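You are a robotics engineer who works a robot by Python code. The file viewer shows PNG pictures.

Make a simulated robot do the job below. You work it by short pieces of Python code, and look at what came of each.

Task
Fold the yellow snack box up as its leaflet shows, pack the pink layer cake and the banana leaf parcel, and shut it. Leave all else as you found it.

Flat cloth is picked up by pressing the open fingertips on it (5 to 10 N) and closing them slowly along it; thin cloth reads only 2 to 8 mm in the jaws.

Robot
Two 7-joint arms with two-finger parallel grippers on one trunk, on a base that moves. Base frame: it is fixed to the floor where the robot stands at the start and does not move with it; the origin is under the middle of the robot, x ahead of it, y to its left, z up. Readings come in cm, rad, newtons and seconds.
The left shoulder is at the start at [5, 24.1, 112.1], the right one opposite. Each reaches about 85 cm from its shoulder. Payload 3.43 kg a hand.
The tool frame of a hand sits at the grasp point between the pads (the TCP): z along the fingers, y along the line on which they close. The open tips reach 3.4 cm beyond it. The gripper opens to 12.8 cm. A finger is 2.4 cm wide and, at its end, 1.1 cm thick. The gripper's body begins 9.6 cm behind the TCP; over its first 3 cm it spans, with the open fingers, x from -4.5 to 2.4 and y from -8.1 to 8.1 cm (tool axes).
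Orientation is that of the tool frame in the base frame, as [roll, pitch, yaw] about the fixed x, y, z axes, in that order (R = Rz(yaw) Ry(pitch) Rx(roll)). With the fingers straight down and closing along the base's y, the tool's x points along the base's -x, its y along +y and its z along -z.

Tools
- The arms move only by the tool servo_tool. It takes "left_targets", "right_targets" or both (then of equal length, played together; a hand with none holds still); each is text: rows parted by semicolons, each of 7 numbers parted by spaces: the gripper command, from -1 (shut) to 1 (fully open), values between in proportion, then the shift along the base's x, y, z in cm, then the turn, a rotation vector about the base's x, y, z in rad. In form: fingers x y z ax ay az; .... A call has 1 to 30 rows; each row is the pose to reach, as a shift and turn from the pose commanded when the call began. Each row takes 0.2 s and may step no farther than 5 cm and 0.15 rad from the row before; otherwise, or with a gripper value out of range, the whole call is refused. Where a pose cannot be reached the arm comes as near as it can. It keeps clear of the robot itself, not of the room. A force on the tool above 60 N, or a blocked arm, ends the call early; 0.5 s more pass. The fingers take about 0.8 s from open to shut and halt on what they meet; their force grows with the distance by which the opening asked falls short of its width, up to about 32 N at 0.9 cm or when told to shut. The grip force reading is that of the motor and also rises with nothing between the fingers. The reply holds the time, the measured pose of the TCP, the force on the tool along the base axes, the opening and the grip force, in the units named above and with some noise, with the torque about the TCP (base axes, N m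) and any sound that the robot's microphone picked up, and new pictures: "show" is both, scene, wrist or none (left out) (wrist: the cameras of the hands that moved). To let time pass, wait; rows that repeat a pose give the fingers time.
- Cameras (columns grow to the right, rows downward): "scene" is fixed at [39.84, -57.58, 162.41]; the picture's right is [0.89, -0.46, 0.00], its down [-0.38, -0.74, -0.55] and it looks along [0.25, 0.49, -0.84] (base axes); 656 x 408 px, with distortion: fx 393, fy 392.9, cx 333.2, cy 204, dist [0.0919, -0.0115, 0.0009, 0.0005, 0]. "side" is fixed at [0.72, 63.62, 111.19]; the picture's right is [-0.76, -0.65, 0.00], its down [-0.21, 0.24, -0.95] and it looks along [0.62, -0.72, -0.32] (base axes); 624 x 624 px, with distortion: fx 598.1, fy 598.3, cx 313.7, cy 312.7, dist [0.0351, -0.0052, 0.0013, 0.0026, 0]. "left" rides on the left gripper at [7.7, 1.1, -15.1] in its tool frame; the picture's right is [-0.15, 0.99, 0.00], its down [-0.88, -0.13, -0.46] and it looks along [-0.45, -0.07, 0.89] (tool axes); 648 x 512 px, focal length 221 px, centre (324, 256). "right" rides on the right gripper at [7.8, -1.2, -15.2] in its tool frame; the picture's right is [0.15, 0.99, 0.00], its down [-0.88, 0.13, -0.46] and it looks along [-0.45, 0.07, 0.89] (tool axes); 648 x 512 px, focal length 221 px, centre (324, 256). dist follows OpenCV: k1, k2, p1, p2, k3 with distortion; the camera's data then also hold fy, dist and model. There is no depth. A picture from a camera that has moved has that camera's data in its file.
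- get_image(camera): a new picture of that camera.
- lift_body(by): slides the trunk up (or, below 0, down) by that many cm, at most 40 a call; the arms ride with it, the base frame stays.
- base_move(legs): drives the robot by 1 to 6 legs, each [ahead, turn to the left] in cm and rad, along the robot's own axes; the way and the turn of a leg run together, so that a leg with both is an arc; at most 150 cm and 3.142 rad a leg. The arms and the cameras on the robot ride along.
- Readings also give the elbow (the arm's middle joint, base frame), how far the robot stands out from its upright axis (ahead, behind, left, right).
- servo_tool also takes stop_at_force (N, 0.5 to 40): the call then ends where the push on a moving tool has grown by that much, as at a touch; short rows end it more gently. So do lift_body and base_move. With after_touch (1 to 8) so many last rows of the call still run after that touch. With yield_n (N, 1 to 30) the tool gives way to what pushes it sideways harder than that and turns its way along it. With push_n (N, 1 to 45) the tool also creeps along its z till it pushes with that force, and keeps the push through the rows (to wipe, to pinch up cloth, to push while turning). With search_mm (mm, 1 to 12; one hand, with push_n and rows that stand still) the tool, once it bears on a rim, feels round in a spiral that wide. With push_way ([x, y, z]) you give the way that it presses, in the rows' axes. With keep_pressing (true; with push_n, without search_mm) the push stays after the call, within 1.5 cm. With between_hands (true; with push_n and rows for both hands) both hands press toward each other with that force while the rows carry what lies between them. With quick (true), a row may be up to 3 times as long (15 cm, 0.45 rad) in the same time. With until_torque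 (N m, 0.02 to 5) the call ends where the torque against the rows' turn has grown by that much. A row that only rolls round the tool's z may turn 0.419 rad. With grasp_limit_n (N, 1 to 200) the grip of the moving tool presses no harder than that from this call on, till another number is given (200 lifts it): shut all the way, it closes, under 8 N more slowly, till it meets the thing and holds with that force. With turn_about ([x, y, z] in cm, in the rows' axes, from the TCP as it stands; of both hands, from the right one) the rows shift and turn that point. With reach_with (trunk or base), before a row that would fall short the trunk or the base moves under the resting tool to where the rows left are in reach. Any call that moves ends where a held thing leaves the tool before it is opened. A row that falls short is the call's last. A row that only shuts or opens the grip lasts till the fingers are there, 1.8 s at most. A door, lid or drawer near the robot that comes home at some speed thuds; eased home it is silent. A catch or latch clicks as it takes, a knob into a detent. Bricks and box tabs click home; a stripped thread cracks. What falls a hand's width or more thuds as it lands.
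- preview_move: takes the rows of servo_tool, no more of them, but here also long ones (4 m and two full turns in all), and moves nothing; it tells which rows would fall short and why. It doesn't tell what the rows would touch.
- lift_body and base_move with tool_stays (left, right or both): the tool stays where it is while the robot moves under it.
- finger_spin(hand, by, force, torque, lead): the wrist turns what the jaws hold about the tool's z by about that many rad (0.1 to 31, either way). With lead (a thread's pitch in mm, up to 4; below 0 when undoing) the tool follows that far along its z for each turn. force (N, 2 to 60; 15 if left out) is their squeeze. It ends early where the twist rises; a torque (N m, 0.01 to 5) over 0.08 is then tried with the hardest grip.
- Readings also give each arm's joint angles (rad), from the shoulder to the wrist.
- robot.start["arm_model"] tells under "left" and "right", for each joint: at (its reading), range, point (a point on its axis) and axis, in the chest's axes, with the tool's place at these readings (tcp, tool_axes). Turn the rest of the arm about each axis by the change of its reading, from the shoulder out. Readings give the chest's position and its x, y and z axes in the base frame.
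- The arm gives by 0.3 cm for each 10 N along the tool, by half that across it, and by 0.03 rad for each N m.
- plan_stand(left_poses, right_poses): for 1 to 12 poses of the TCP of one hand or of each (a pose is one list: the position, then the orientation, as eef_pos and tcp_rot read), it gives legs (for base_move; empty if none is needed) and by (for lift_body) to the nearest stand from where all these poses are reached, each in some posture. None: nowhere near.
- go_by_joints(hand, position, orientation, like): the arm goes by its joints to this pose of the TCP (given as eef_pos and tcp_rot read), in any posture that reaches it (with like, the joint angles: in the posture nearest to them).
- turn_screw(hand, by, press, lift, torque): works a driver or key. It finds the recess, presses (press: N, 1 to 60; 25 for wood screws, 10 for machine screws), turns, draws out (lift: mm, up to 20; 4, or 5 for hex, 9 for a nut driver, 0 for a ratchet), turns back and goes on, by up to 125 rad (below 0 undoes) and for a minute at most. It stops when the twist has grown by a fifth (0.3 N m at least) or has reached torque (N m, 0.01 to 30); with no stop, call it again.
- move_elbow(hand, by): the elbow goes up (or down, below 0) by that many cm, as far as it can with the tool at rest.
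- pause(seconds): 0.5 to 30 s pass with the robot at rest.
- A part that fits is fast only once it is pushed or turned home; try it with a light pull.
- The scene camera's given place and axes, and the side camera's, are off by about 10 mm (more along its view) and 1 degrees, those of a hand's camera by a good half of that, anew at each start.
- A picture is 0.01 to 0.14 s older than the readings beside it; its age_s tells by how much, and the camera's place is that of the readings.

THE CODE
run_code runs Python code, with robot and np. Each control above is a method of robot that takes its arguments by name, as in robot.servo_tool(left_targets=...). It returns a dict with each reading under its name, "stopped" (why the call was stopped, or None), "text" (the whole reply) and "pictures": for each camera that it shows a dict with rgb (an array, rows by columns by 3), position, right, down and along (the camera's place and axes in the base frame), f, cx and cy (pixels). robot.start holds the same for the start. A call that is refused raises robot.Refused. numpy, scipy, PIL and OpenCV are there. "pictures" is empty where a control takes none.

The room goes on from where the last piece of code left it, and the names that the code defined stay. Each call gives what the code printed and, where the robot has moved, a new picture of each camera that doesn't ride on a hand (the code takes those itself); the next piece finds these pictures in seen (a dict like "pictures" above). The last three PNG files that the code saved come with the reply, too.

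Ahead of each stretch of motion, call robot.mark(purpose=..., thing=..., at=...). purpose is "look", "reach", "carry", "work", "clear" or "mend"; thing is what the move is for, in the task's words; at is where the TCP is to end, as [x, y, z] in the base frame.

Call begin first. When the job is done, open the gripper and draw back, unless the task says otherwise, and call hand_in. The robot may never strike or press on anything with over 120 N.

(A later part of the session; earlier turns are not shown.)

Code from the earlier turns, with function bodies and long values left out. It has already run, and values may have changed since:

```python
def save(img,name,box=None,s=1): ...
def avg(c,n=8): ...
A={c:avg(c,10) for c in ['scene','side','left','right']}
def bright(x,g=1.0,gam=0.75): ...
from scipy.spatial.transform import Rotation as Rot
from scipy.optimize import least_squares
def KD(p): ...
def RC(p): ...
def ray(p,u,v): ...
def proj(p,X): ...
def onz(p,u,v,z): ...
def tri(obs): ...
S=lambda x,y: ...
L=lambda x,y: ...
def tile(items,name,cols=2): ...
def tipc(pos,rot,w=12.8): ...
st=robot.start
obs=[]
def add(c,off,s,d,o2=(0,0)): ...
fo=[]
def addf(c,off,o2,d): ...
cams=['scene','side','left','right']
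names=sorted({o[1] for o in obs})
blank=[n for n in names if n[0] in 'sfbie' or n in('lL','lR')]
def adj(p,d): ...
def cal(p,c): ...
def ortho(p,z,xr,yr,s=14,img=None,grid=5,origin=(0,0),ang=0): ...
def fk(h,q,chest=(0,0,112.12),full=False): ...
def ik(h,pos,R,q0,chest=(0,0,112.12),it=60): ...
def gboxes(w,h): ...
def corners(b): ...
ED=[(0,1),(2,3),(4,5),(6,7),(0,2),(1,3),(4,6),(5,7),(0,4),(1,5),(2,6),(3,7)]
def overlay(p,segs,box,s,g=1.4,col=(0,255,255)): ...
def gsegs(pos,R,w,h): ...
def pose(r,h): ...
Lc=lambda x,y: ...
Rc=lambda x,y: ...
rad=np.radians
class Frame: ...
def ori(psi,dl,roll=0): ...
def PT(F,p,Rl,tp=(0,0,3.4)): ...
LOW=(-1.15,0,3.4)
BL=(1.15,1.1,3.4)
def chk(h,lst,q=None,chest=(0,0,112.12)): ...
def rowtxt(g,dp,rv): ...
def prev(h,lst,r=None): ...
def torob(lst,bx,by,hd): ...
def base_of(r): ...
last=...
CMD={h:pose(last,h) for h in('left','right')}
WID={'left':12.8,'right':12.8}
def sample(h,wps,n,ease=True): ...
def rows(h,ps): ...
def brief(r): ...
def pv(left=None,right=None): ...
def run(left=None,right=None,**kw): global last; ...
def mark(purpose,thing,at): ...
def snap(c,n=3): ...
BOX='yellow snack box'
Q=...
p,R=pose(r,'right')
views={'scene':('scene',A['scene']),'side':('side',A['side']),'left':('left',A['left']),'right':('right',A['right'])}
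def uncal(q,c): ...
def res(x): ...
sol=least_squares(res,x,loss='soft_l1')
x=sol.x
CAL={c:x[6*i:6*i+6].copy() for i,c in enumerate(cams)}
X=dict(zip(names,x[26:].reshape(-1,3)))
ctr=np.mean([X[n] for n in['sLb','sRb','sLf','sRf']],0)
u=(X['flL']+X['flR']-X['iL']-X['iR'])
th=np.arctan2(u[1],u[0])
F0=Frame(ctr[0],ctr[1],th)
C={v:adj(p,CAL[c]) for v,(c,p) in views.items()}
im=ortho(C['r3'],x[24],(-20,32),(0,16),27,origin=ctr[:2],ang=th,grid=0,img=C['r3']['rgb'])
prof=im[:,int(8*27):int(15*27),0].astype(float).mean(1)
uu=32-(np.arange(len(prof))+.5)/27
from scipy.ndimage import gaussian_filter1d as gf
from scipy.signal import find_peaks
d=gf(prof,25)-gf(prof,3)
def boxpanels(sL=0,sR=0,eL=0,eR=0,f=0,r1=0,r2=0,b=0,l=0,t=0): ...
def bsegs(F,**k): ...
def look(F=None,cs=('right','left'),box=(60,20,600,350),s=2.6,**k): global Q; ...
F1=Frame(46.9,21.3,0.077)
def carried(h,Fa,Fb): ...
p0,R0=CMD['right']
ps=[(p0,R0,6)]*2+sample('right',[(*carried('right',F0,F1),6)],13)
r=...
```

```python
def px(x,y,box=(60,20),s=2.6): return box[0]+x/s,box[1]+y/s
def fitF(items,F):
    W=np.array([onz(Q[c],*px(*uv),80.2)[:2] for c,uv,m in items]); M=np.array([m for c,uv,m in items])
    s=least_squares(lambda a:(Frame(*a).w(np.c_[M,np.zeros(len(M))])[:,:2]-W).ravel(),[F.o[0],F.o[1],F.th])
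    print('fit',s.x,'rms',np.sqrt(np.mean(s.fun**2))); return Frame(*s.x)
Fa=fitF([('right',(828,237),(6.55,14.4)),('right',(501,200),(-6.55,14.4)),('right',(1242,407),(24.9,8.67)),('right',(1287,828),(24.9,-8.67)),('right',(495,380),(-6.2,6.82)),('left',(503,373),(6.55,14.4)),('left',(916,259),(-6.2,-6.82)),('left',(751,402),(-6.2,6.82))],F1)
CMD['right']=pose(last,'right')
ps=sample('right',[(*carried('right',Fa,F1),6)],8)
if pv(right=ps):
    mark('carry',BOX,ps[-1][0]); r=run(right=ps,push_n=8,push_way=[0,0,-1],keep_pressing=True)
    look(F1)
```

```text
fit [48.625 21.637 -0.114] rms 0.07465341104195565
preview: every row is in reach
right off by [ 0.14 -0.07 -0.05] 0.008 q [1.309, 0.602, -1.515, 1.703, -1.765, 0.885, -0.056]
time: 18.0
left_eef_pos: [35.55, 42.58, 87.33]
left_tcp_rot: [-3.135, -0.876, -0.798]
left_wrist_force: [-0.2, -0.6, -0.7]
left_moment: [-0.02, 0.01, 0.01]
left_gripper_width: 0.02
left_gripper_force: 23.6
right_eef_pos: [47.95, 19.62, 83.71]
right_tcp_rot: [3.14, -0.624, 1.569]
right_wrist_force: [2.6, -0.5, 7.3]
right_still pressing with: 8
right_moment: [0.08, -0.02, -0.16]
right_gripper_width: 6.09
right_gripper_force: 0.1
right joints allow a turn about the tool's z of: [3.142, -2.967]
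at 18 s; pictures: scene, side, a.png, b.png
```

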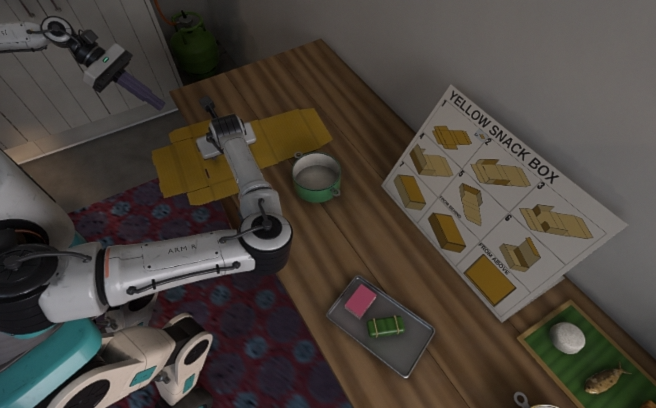

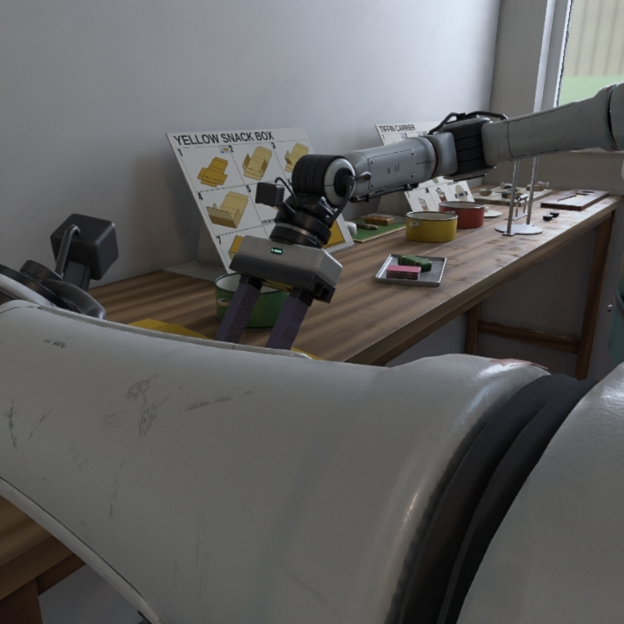

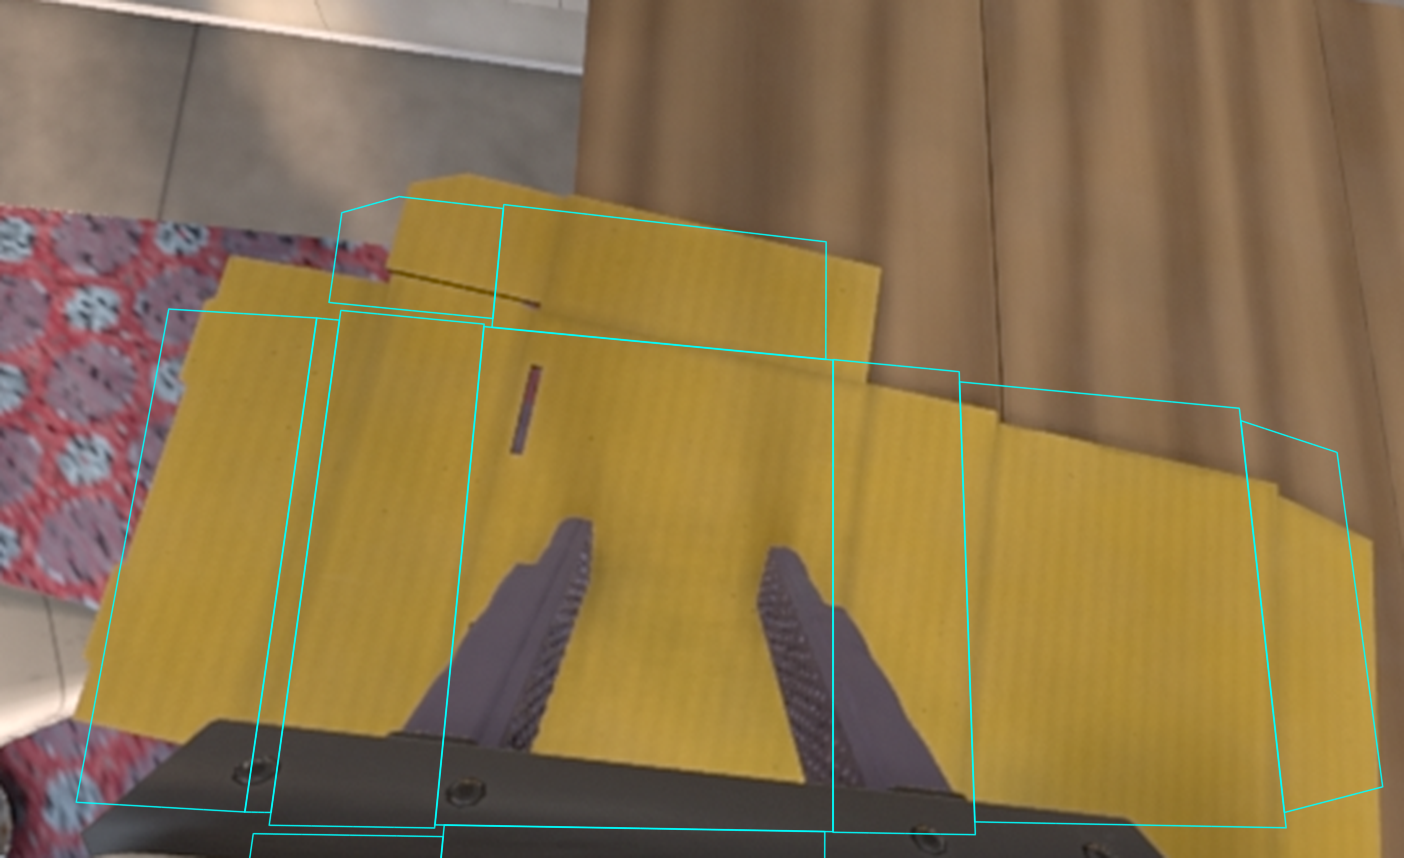

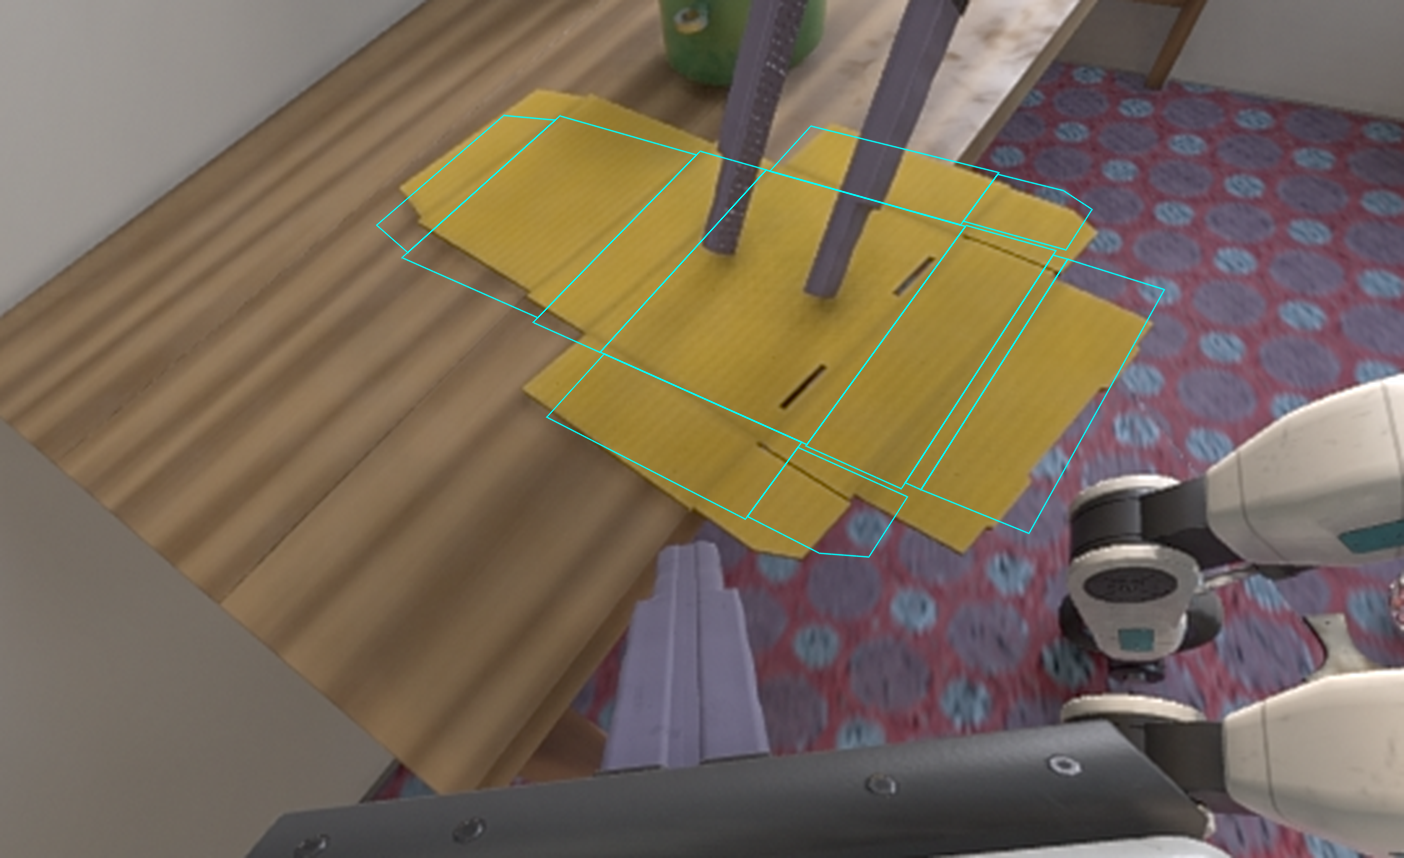

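```python
Fa=fitF([('right',(881,268),(6.55,14.4)),('right',(573,194),(-6.55,14.4)),('right',(1278,484),(24.9,8.67)),('right',(536,366),(-6.2,6.82)),('left',(523,388),(6.55,14.4)),('left',(934,258),(-6.2,-6.82)),('left',(783,408),(-6.2,6.82))],F1)
CMD['right']=pose(last,'right'); p0,R0=CMD['right']
ps=sample('right',[(p0+[-2.3,0,0],R0,6)],5)
mark('carry',BOX,ps[-1][0]); r=run(right=ps,push_n=9,push_way=[0,0,-1],keep_pressing=True)
d=pose(r,'right')[0]-p0
F1=Frame(Fa.o[0]+d[0],Fa.o[1]+d[1],Fa.th); look(F1)
```

```text
fit [47.461 21.412 -0.058] rms 0.08463491686070382
right off by [-0.12  0.03  0.02] 0.009 q [1.306, 0.606, -1.525, 1.782, -1.827, 0.894, 0.035]
time: 19.4
left_eef_pos: [35.55, 42.57, 87.33]
left_tcp_rot: [-3.135, -0.876, -0.798]
left_wrist_force: [0.3, -0.7, 0.0]
left_moment: [-0.01, 0.02, 0.0]
left_gripper_width: 0.02
left_gripper_force: 22.6
right_eef_pos: [45.53, 19.65, 83.73]
right_tcp_rot: [3.141, -0.62, 1.576]
right_wrist_force: [3.5, -1.1, 9.0]
right_still pressing with: 9
right_moment: [0.04, -0.08, -0.04]
right_gripper_width: 6.09
right_gripper_force: 0.0
right joints allow a turn about the tool's z of: [3.665, -2.967]
at 19 s; pictures: scene, side, a.png, b.png
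```

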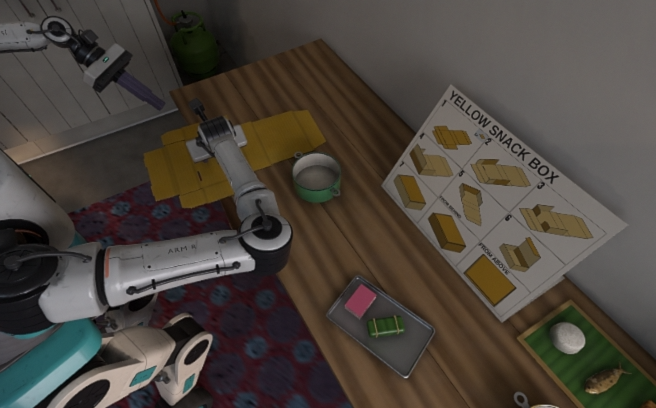

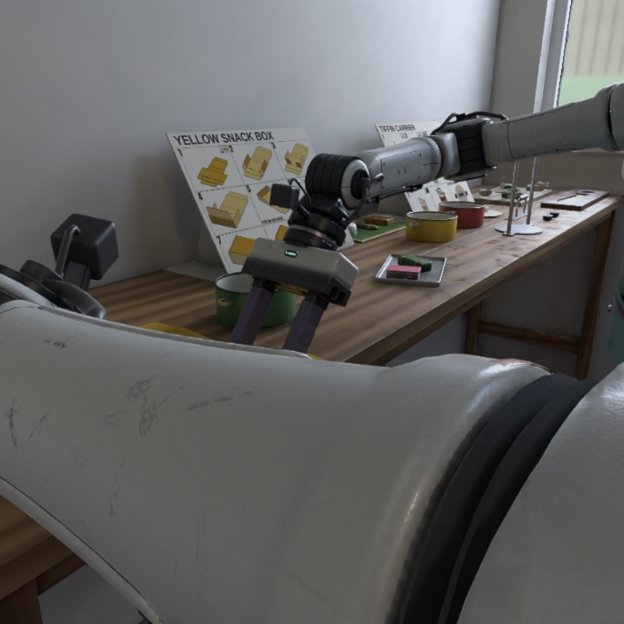

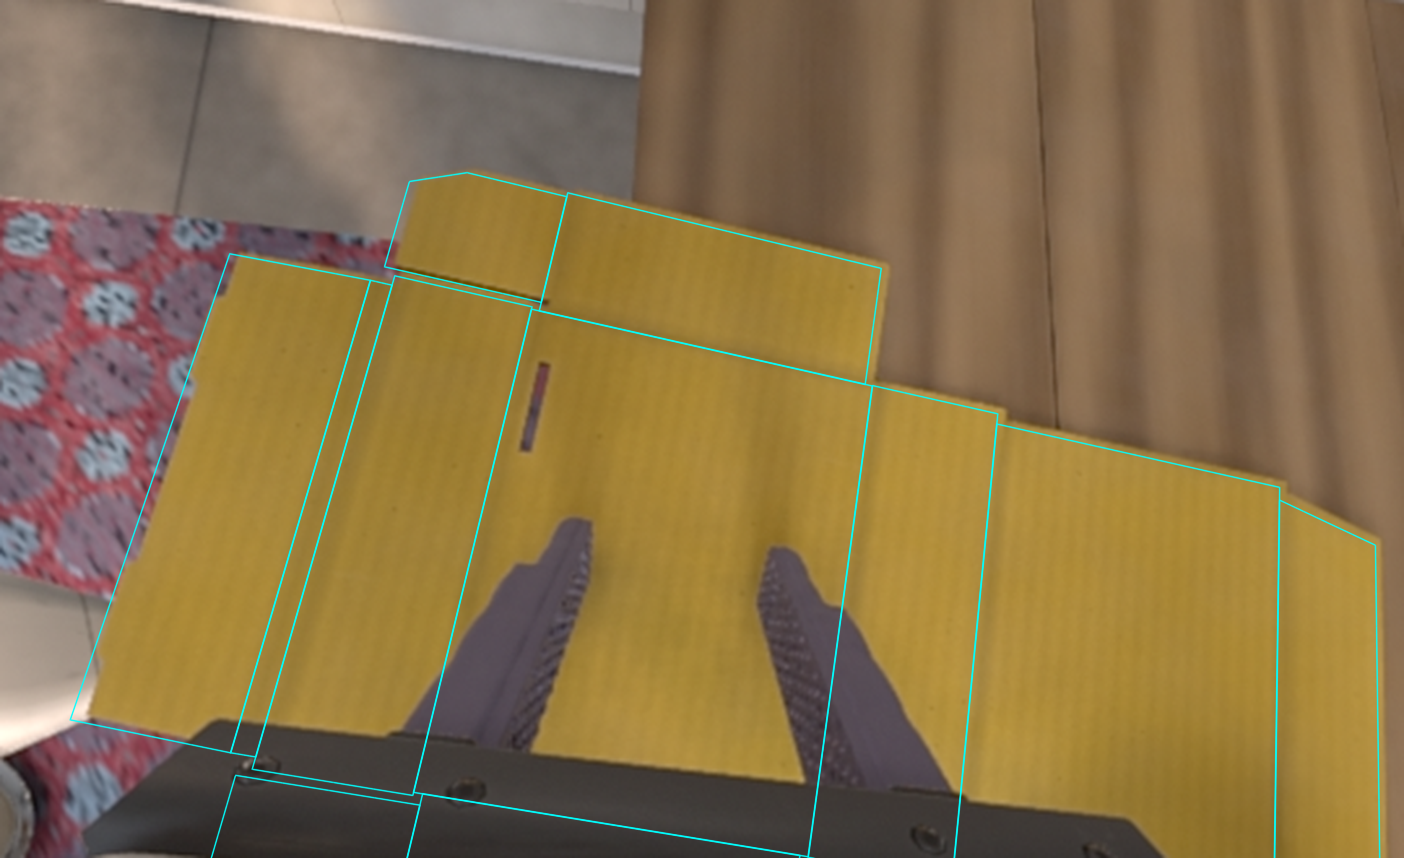

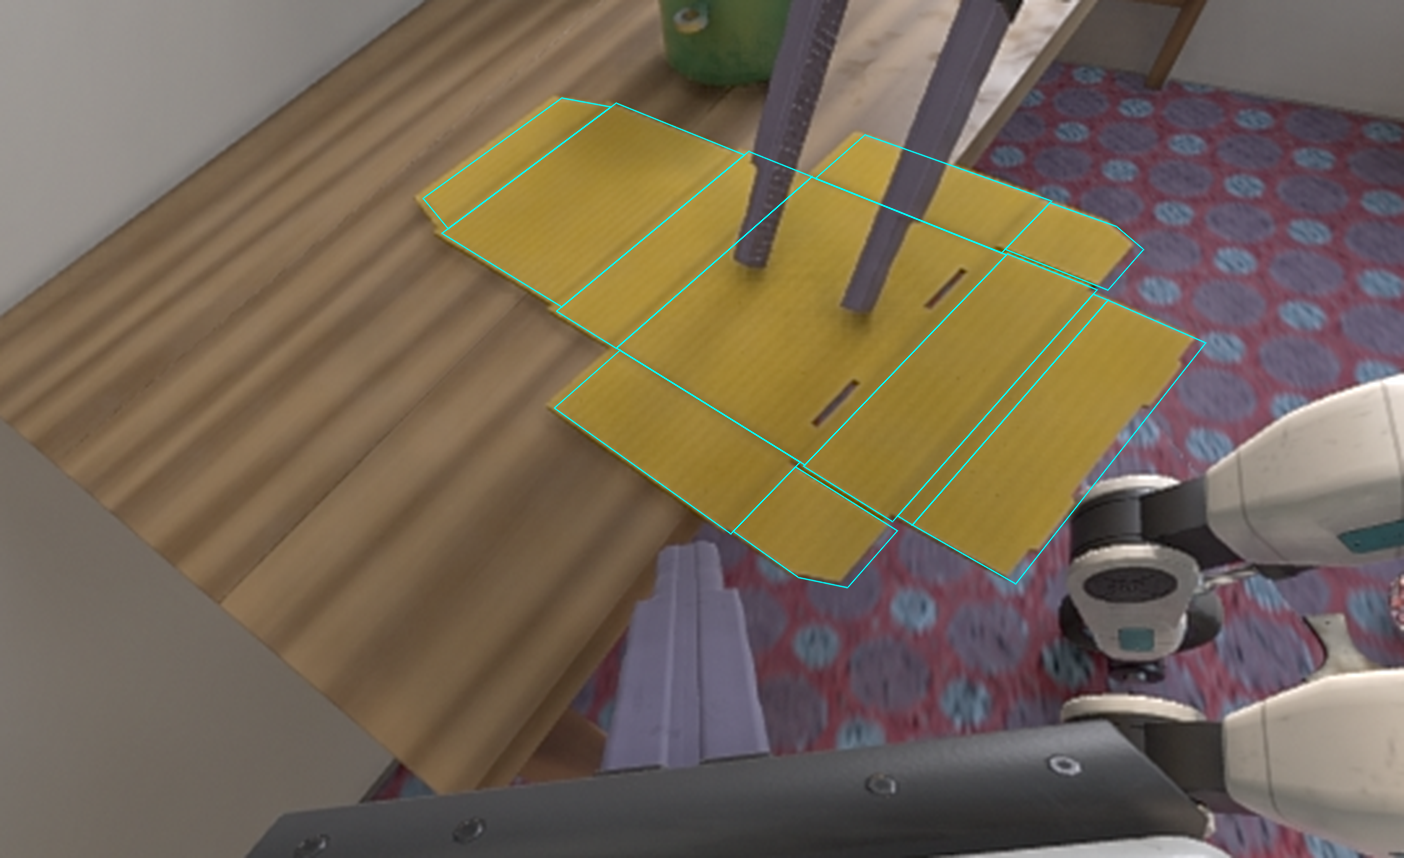

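```python
F1=fitF([('right',(890,264),(6.55,14.4)),('right',(1287,482),(24.9,8.67)),('right',(545,363),(-6.2,6.82)),('left',(546,405),(6.55,14.4)),('left',(966,269),(-6.2,-6.82)),('left',(814,426),(-6.2,6.82))],F1)
OL=ori(-45,40)
def arc(sg,phi,r=4.1,u=-6.2): return (u,sg*(9.1+r*np.cos(rad(phi))),r*np.sin(rad(phi)))
def lin(h,wps,ns):
    """several smooth stretches, one after another"""
    keep=CMD[h],WID[h]; out=[]
    for w,n in zip(wps,ns):
        out+=sample(h,w,n); CMD[h]=out[-1][:2]; WID[h]=out[-1][2]
    CMD[h],WID[h]=keep; return out
w1=[(*PT(F1,p,OL,BL),0) for p in[(-7.6,16.2,0.5),(-7.0,15.0,-1.7),(-6.3,13.2,-2.0)]]
w2=[(*PT(F1,arc(1,a),OL,BL),0) for a in np.arange(-5,116,10)]
ps=lin('left',[w1,w2],[7,14])
def tableclear(h,ps):
    m=99
    for p,R,w in ps:
        for b in gboxes(w,h):
            c=corners(b)@R.T+p; pts=np.concatenate([np.linspace(c[i],c[j],12) for i,j in ED])
            m=min(m,np.maximum(pts[:,2]-80,(44.85-.077*pts[:,1])-pts[:,0]).min())
    return round(m,2)
print(tableclear('left',ps))
if pv(left=ps):
    mark('reach',BOX,ps[6][0]); r=run(left=ps[:7])
    if not r['stopped']:
        mark('work',BOX,ps[-1][0]); r=run(left=ps[7:]); look(F1,sL=115)
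```

```text
fit [45.502 21.55  -0.052] rms 0.08912596473413442
0.39
preview: every row is in reach
left off by [ 0.17 -0.02 -0.04] 0.006 q [0.977, 1.04, -1.319, 1.59, -1.058, 0.754, -1.162]
time: 21.8
left_eef_pos: [38.64, 38.26, 79.41]
left_tcp_rot: [-3.136, -0.877, -0.84]
left_wrist_force: [-0.9, 0.2, -1.5]
left_moment: [0.01, 0.02, 0.02]
left_gripper_width: 0.02
left_gripper_force: 23.5
right_eef_pos: [45.49, 19.66, 83.72]
right_tcp_rot: [3.141, -0.62, 1.576]
right_wrist_force: [2.6, -0.7, 8.1]
right_still pressing with: 9
right_moment: [0.04, -0.03, -0.08]
right_gripper_width: 6.09
right_gripper_force: 0.0
left joints allow a turn about the tool's z of: [1.92, -4.887]
left off by [0.05 0.22 0.22] 0.01 q [1.129, 1.079, -1.393, 1.847, -1.243, 0.695, -0.801]
time: 24.9
left_eef_pos: [38.32, 32.67, 85.39]
left_tcp_rot: [-3.13, -0.878, -0.842]
left_wrist_force: [-0.9, 3.4, -1.3]
left_moment: [0.09, 0.05, 0.05]
left_gripper_width: 0.02
left_gripper_force: 23.2
right_eef_pos: [45.31, 19.55, 83.74]
right_tcp_rot: [3.138, -0.618, 1.58]
right_wrist_force: [1.8, -3.9, 8.9]
right_still pressing with: 9
right_moment: [-0.04, 0.02, 0.04]
right_gripper_width: 6.11
right_gripper_force: 0.1
left joints allow a turn about the tool's z of: [2.269, -4.712]
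at 25 s; pictures: scene, side, a.png, b.png
```

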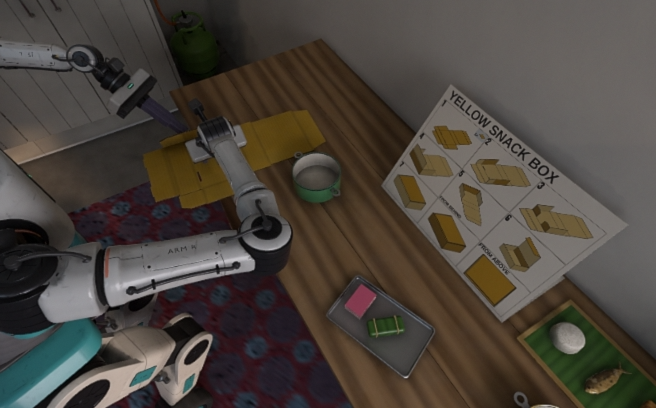

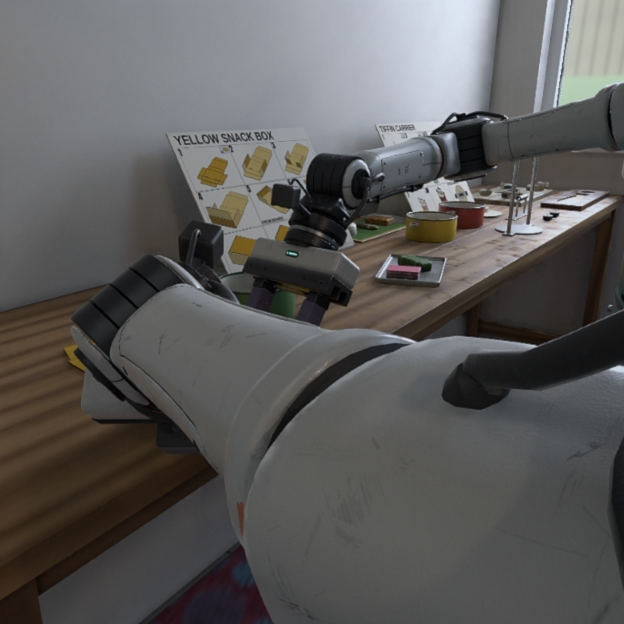

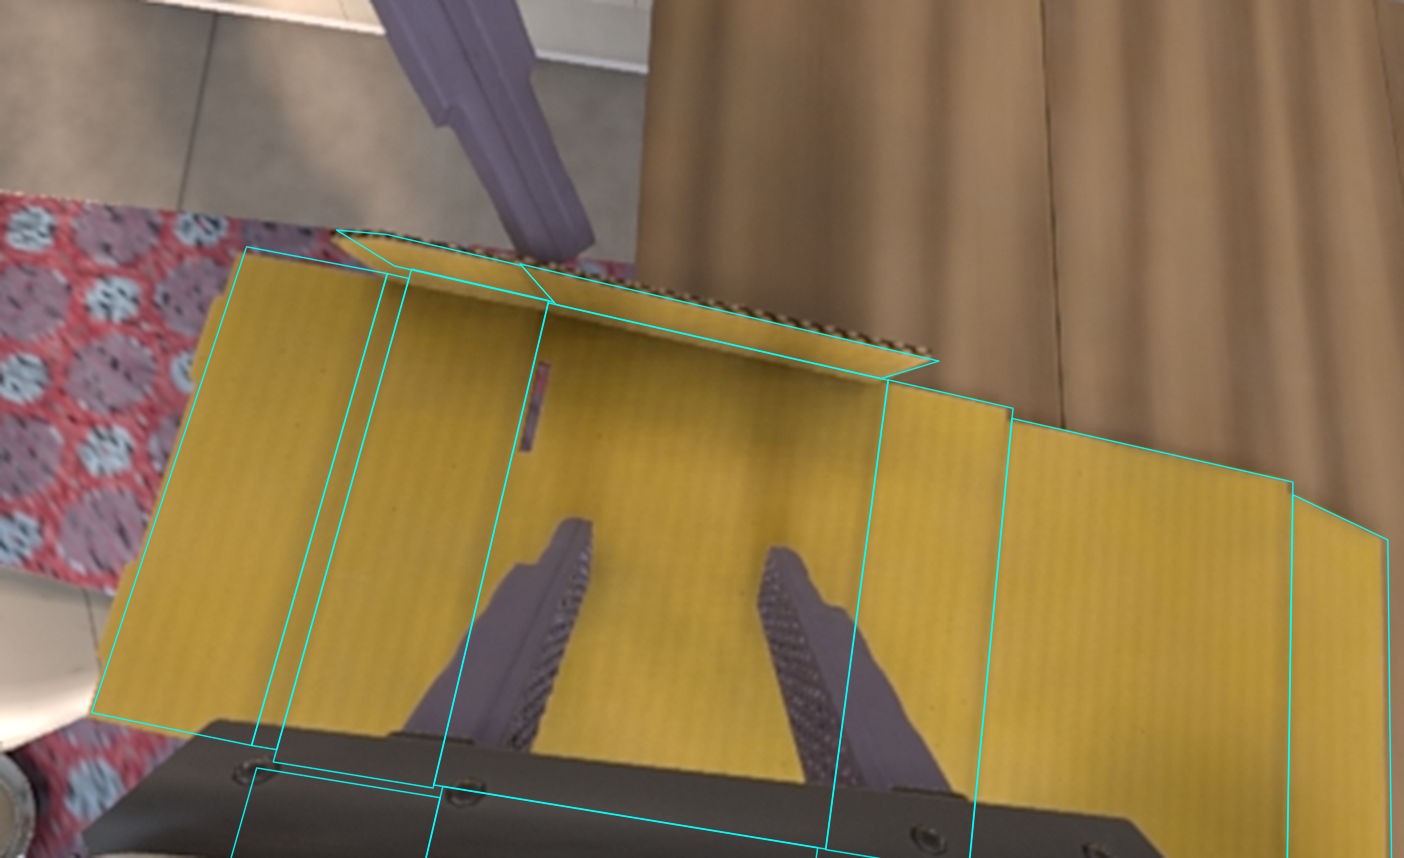

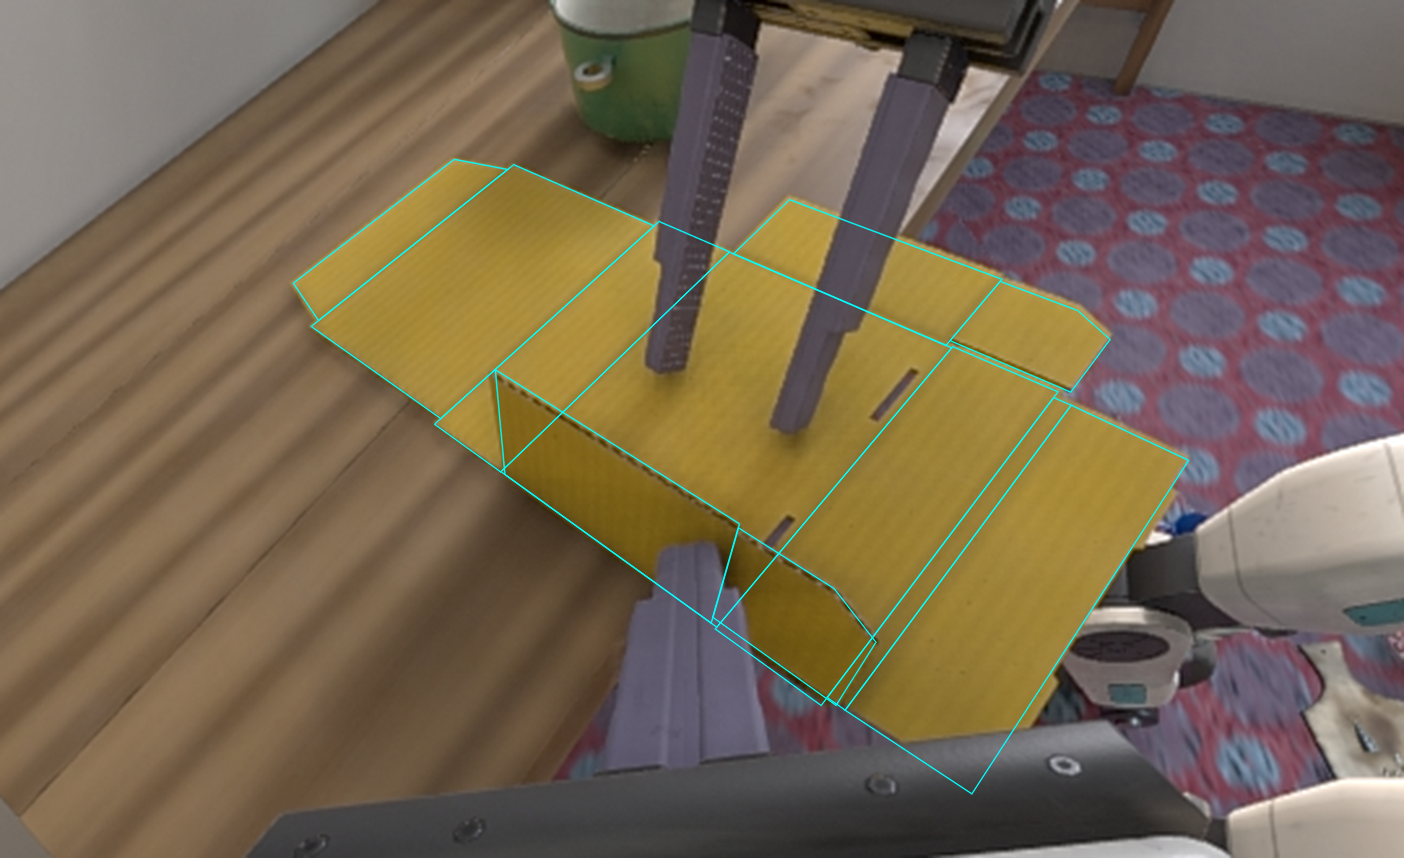

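```python
F1=Frame(F1.o[0]-.12,F1.o[1]-.05,F1.th)
ps=sample('left',[(*PT(F1,arc(1,a,r_),OL,BL),0) for a,r_ in[(100,4.1),(90,4.3),(80,4.8)]],5)
mark('clear',BOX,ps[-1][0]); r=run(left=ps); look(F1,sL=90)
```

```text
left off by [-0.04 -0.18  0.04] 0.006 q [1.127, 1.101, -1.353, 1.798, -1.162, 0.757, -0.888]
time: 26.3
left_eef_pos: [38.24, 34.78, 86.22]
left_tcp_rot: [-3.134, -0.876, -0.842]
left_wrist_force: [-0.2, 1.2, -1.0]
left_moment: [0.06, 0.0, 0.02]
left_gripper_width: 0.02
left_gripper_force: 23.0
right_eef_pos: [45.29, 19.56, 83.73]
right_tcp_rot: [3.138, -0.618, 1.582]
right_wrist_force: [0.5, -3.0, 8.7]
right_still pressing with: 9
right_moment: [-0.02, 0.02, 0.11]
right_gripper_width: 6.11
right_gripper_force: 0.0
left joints allow a turn about the tool's z of: [2.094, -4.712]
at 26 s; pictures: scene, side, a.png, b.png
```

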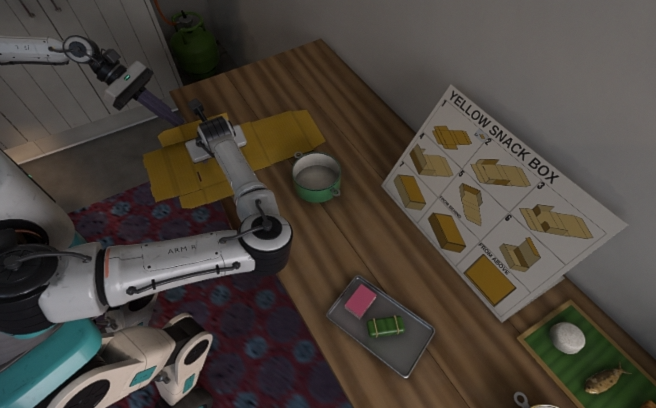

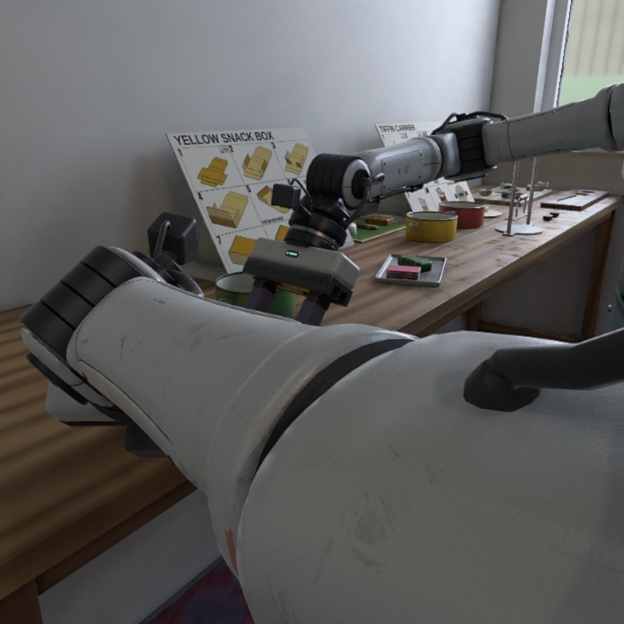

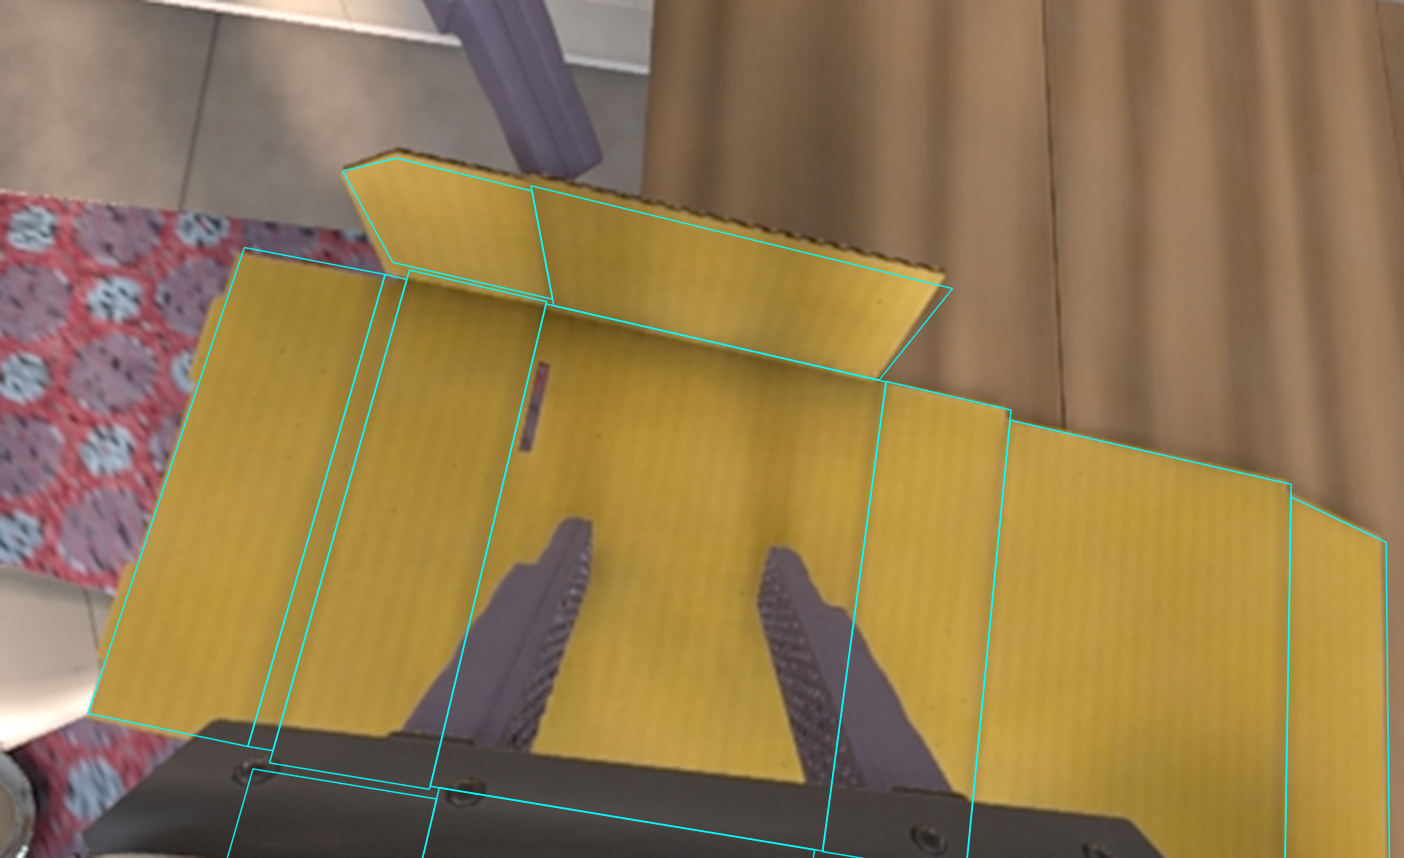

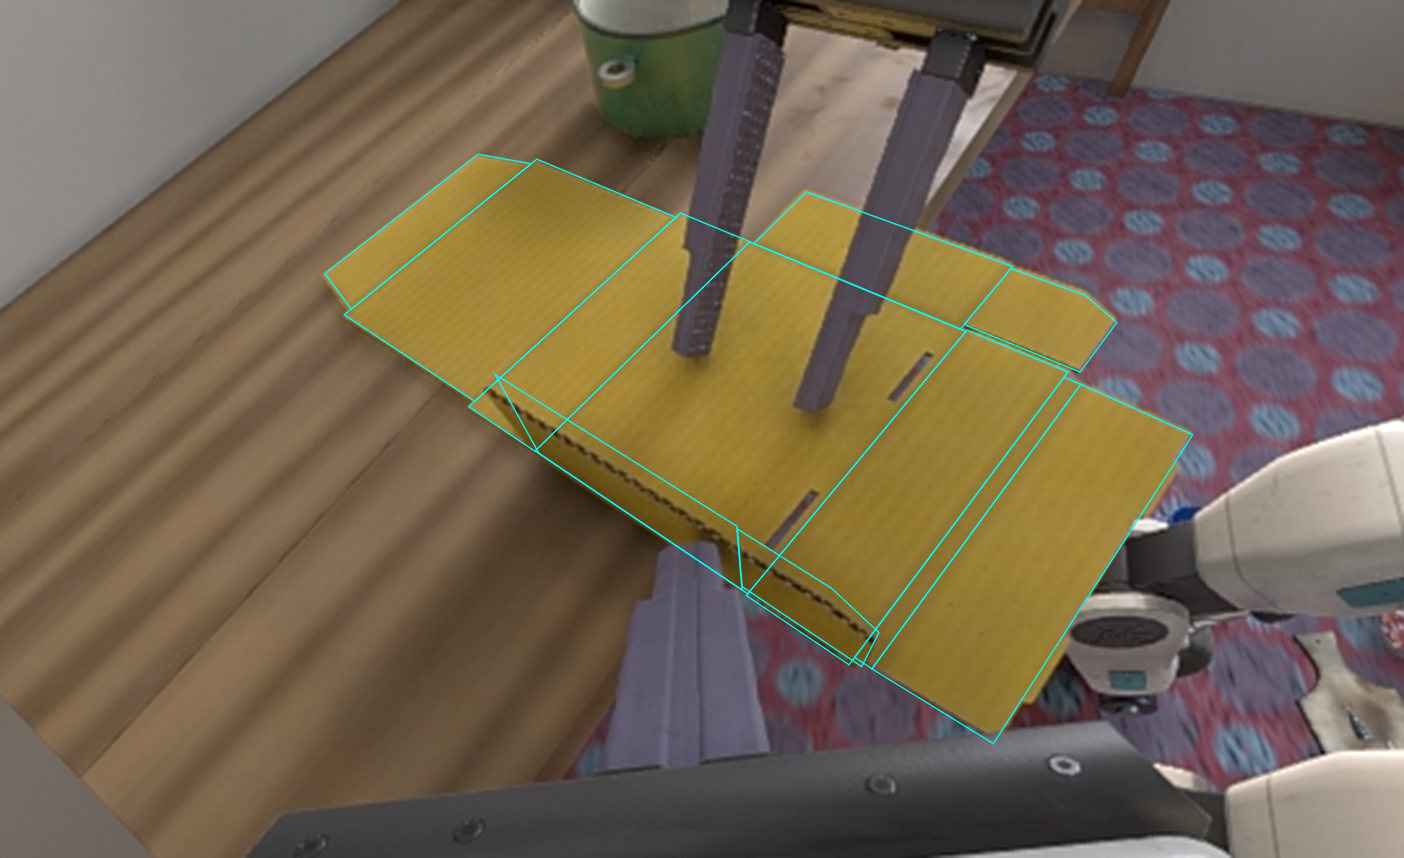

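```python
r=robot.pause(seconds=2); last=r; brief(r)
```

```text
time: 28.3
left_eef_pos: [38.22, 34.81, 86.21]
left_tcp_rot: [-3.136, -0.878, -0.839]
left_wrist_force: [0.2, 1.8, 1.4]
left_mean force: [0.31, 1.32, 0.55]
left_moment: [0.0, -0.02, 0.03]
left_gripper_width: 0.02
left_gripper_force: 22.8
right_eef_pos: [45.28, 19.57, 83.73]
right_tcp_rot: [3.138, -0.618, 1.582]
right_wrist_force: [0.3, -2.7, 8.7]
right_mean force: [0.81, -2.48, 9.03]
right_still pressing with: 9
right_moment: [0.0, 0.02, 0.07]
right_gripper_width: 6.11
right_gripper_force: 0.0
at 28 s; pictures: scene, side
```

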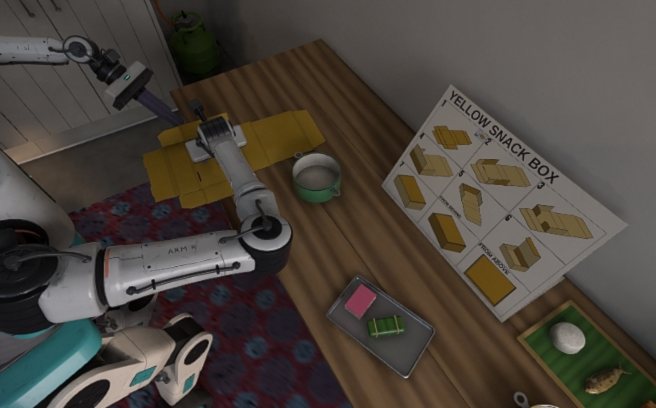

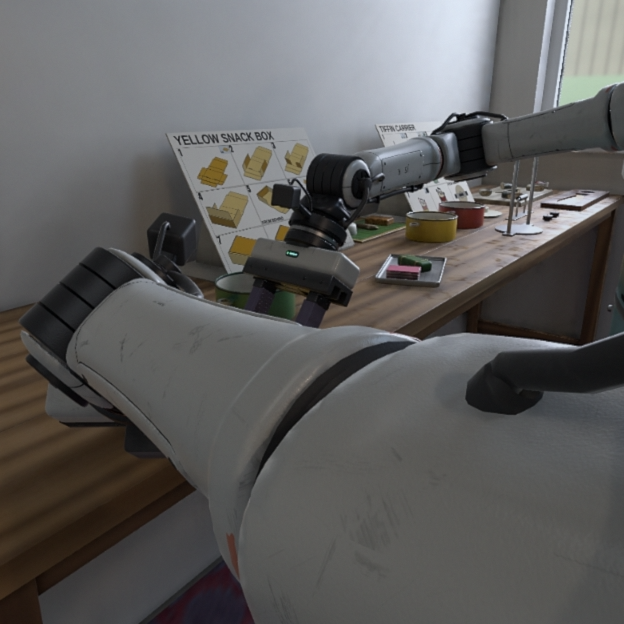

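```python
def OLa(a): return ori(-np.interp(a,[80,145],[45,58]),np.interp(a,[80,145],[40,62]))
ps=sample('left',[(*PT(F1,arc(1,a,np.interp(a,[80,110],[4.8,4.4]),np.interp(a,[80,110],[-6.2,-5.4])),OLa(a),BL),0) for a in np.arange(90,147,8)],10)
if pv(left=ps):
    mark('work',BOX,ps[-1][0]); r=run(left=ps); look(F1,cs=('left',),sL=145); import shutil; shutil.copy('a.png','z.png')
    if not r['stopped']:
        ps=sample('left',[(*PT(F1,arc(1,a,r_,-5.4),ori(-60,d_),BL),0) for a,r_,d_ in[(125,4.4,60),(105,4.4,57),(90,4.5,55),(74,4.9,53)]],7)
        mark('clear',BOX,ps[-1][0]); r=run(left=ps); look(F1,sL=90)
```

```text
preview: every row is in reach
left off by [-0.15  0.11  0.27] 0.004 q [1.372, 0.789, -1.485, 1.703, -1.433, 1.129, -0.644]
time: 30.9
left_eef_pos: [39.82, 30.15, 85.34]
left_tcp_rot: [-3.138, -0.491, -1.064]
left_wrist_force: [-2.0, 5.0, 4.4]
left_moment: [0.01, -0.01, -0.08]
left_gripper_width: 0.02
left_gripper_force: 23.0
right_eef_pos: [45.28, 19.57, 83.73]
right_tcp_rot: [3.138, -0.618, 1.582]
right_wrist_force: [0.5, -2.4, 9.5]
right_still pressing with: 9
right_moment: [-0.01, 0.01, 0.04]
right_gripper_width: 6.11
right_gripper_force: 0.1
left joints allow a turn about the tool's z of: [2.269, -3.665]
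left off by [-0.05 -0.02  0.08] 0.009 q [1.293, 0.887, -1.374, 1.559, -1.213, 1.147, -0.99]
time: 33.2
left_eef_pos: [40.11, 35.34, 86.96]
left_tcp_rot: [-3.139, -0.653, -1.105]
left_wrist_force: [-0.4, -0.2, 0.0]
left_moment: [0.01, -0.03, 0.02]
left_gripper_width: 0.02
left_gripper_force: 23.3
right_eef_pos: [45.27, 19.58, 83.73]
right_tcp_rot: [3.138, -0.618, 1.58]
right_wrist_force: [1.4, -3.1, 8.7]
right_still pressing with: 9
right_moment: [0.01, 0.01, 0.04]
right_gripper_width: 6.11
right_gripper_force: 0.0
left joints allow a turn about the tool's z of: [1.92, -4.538]
at 33 s; pictures: scene, side, z.png, a.png, b.png
```

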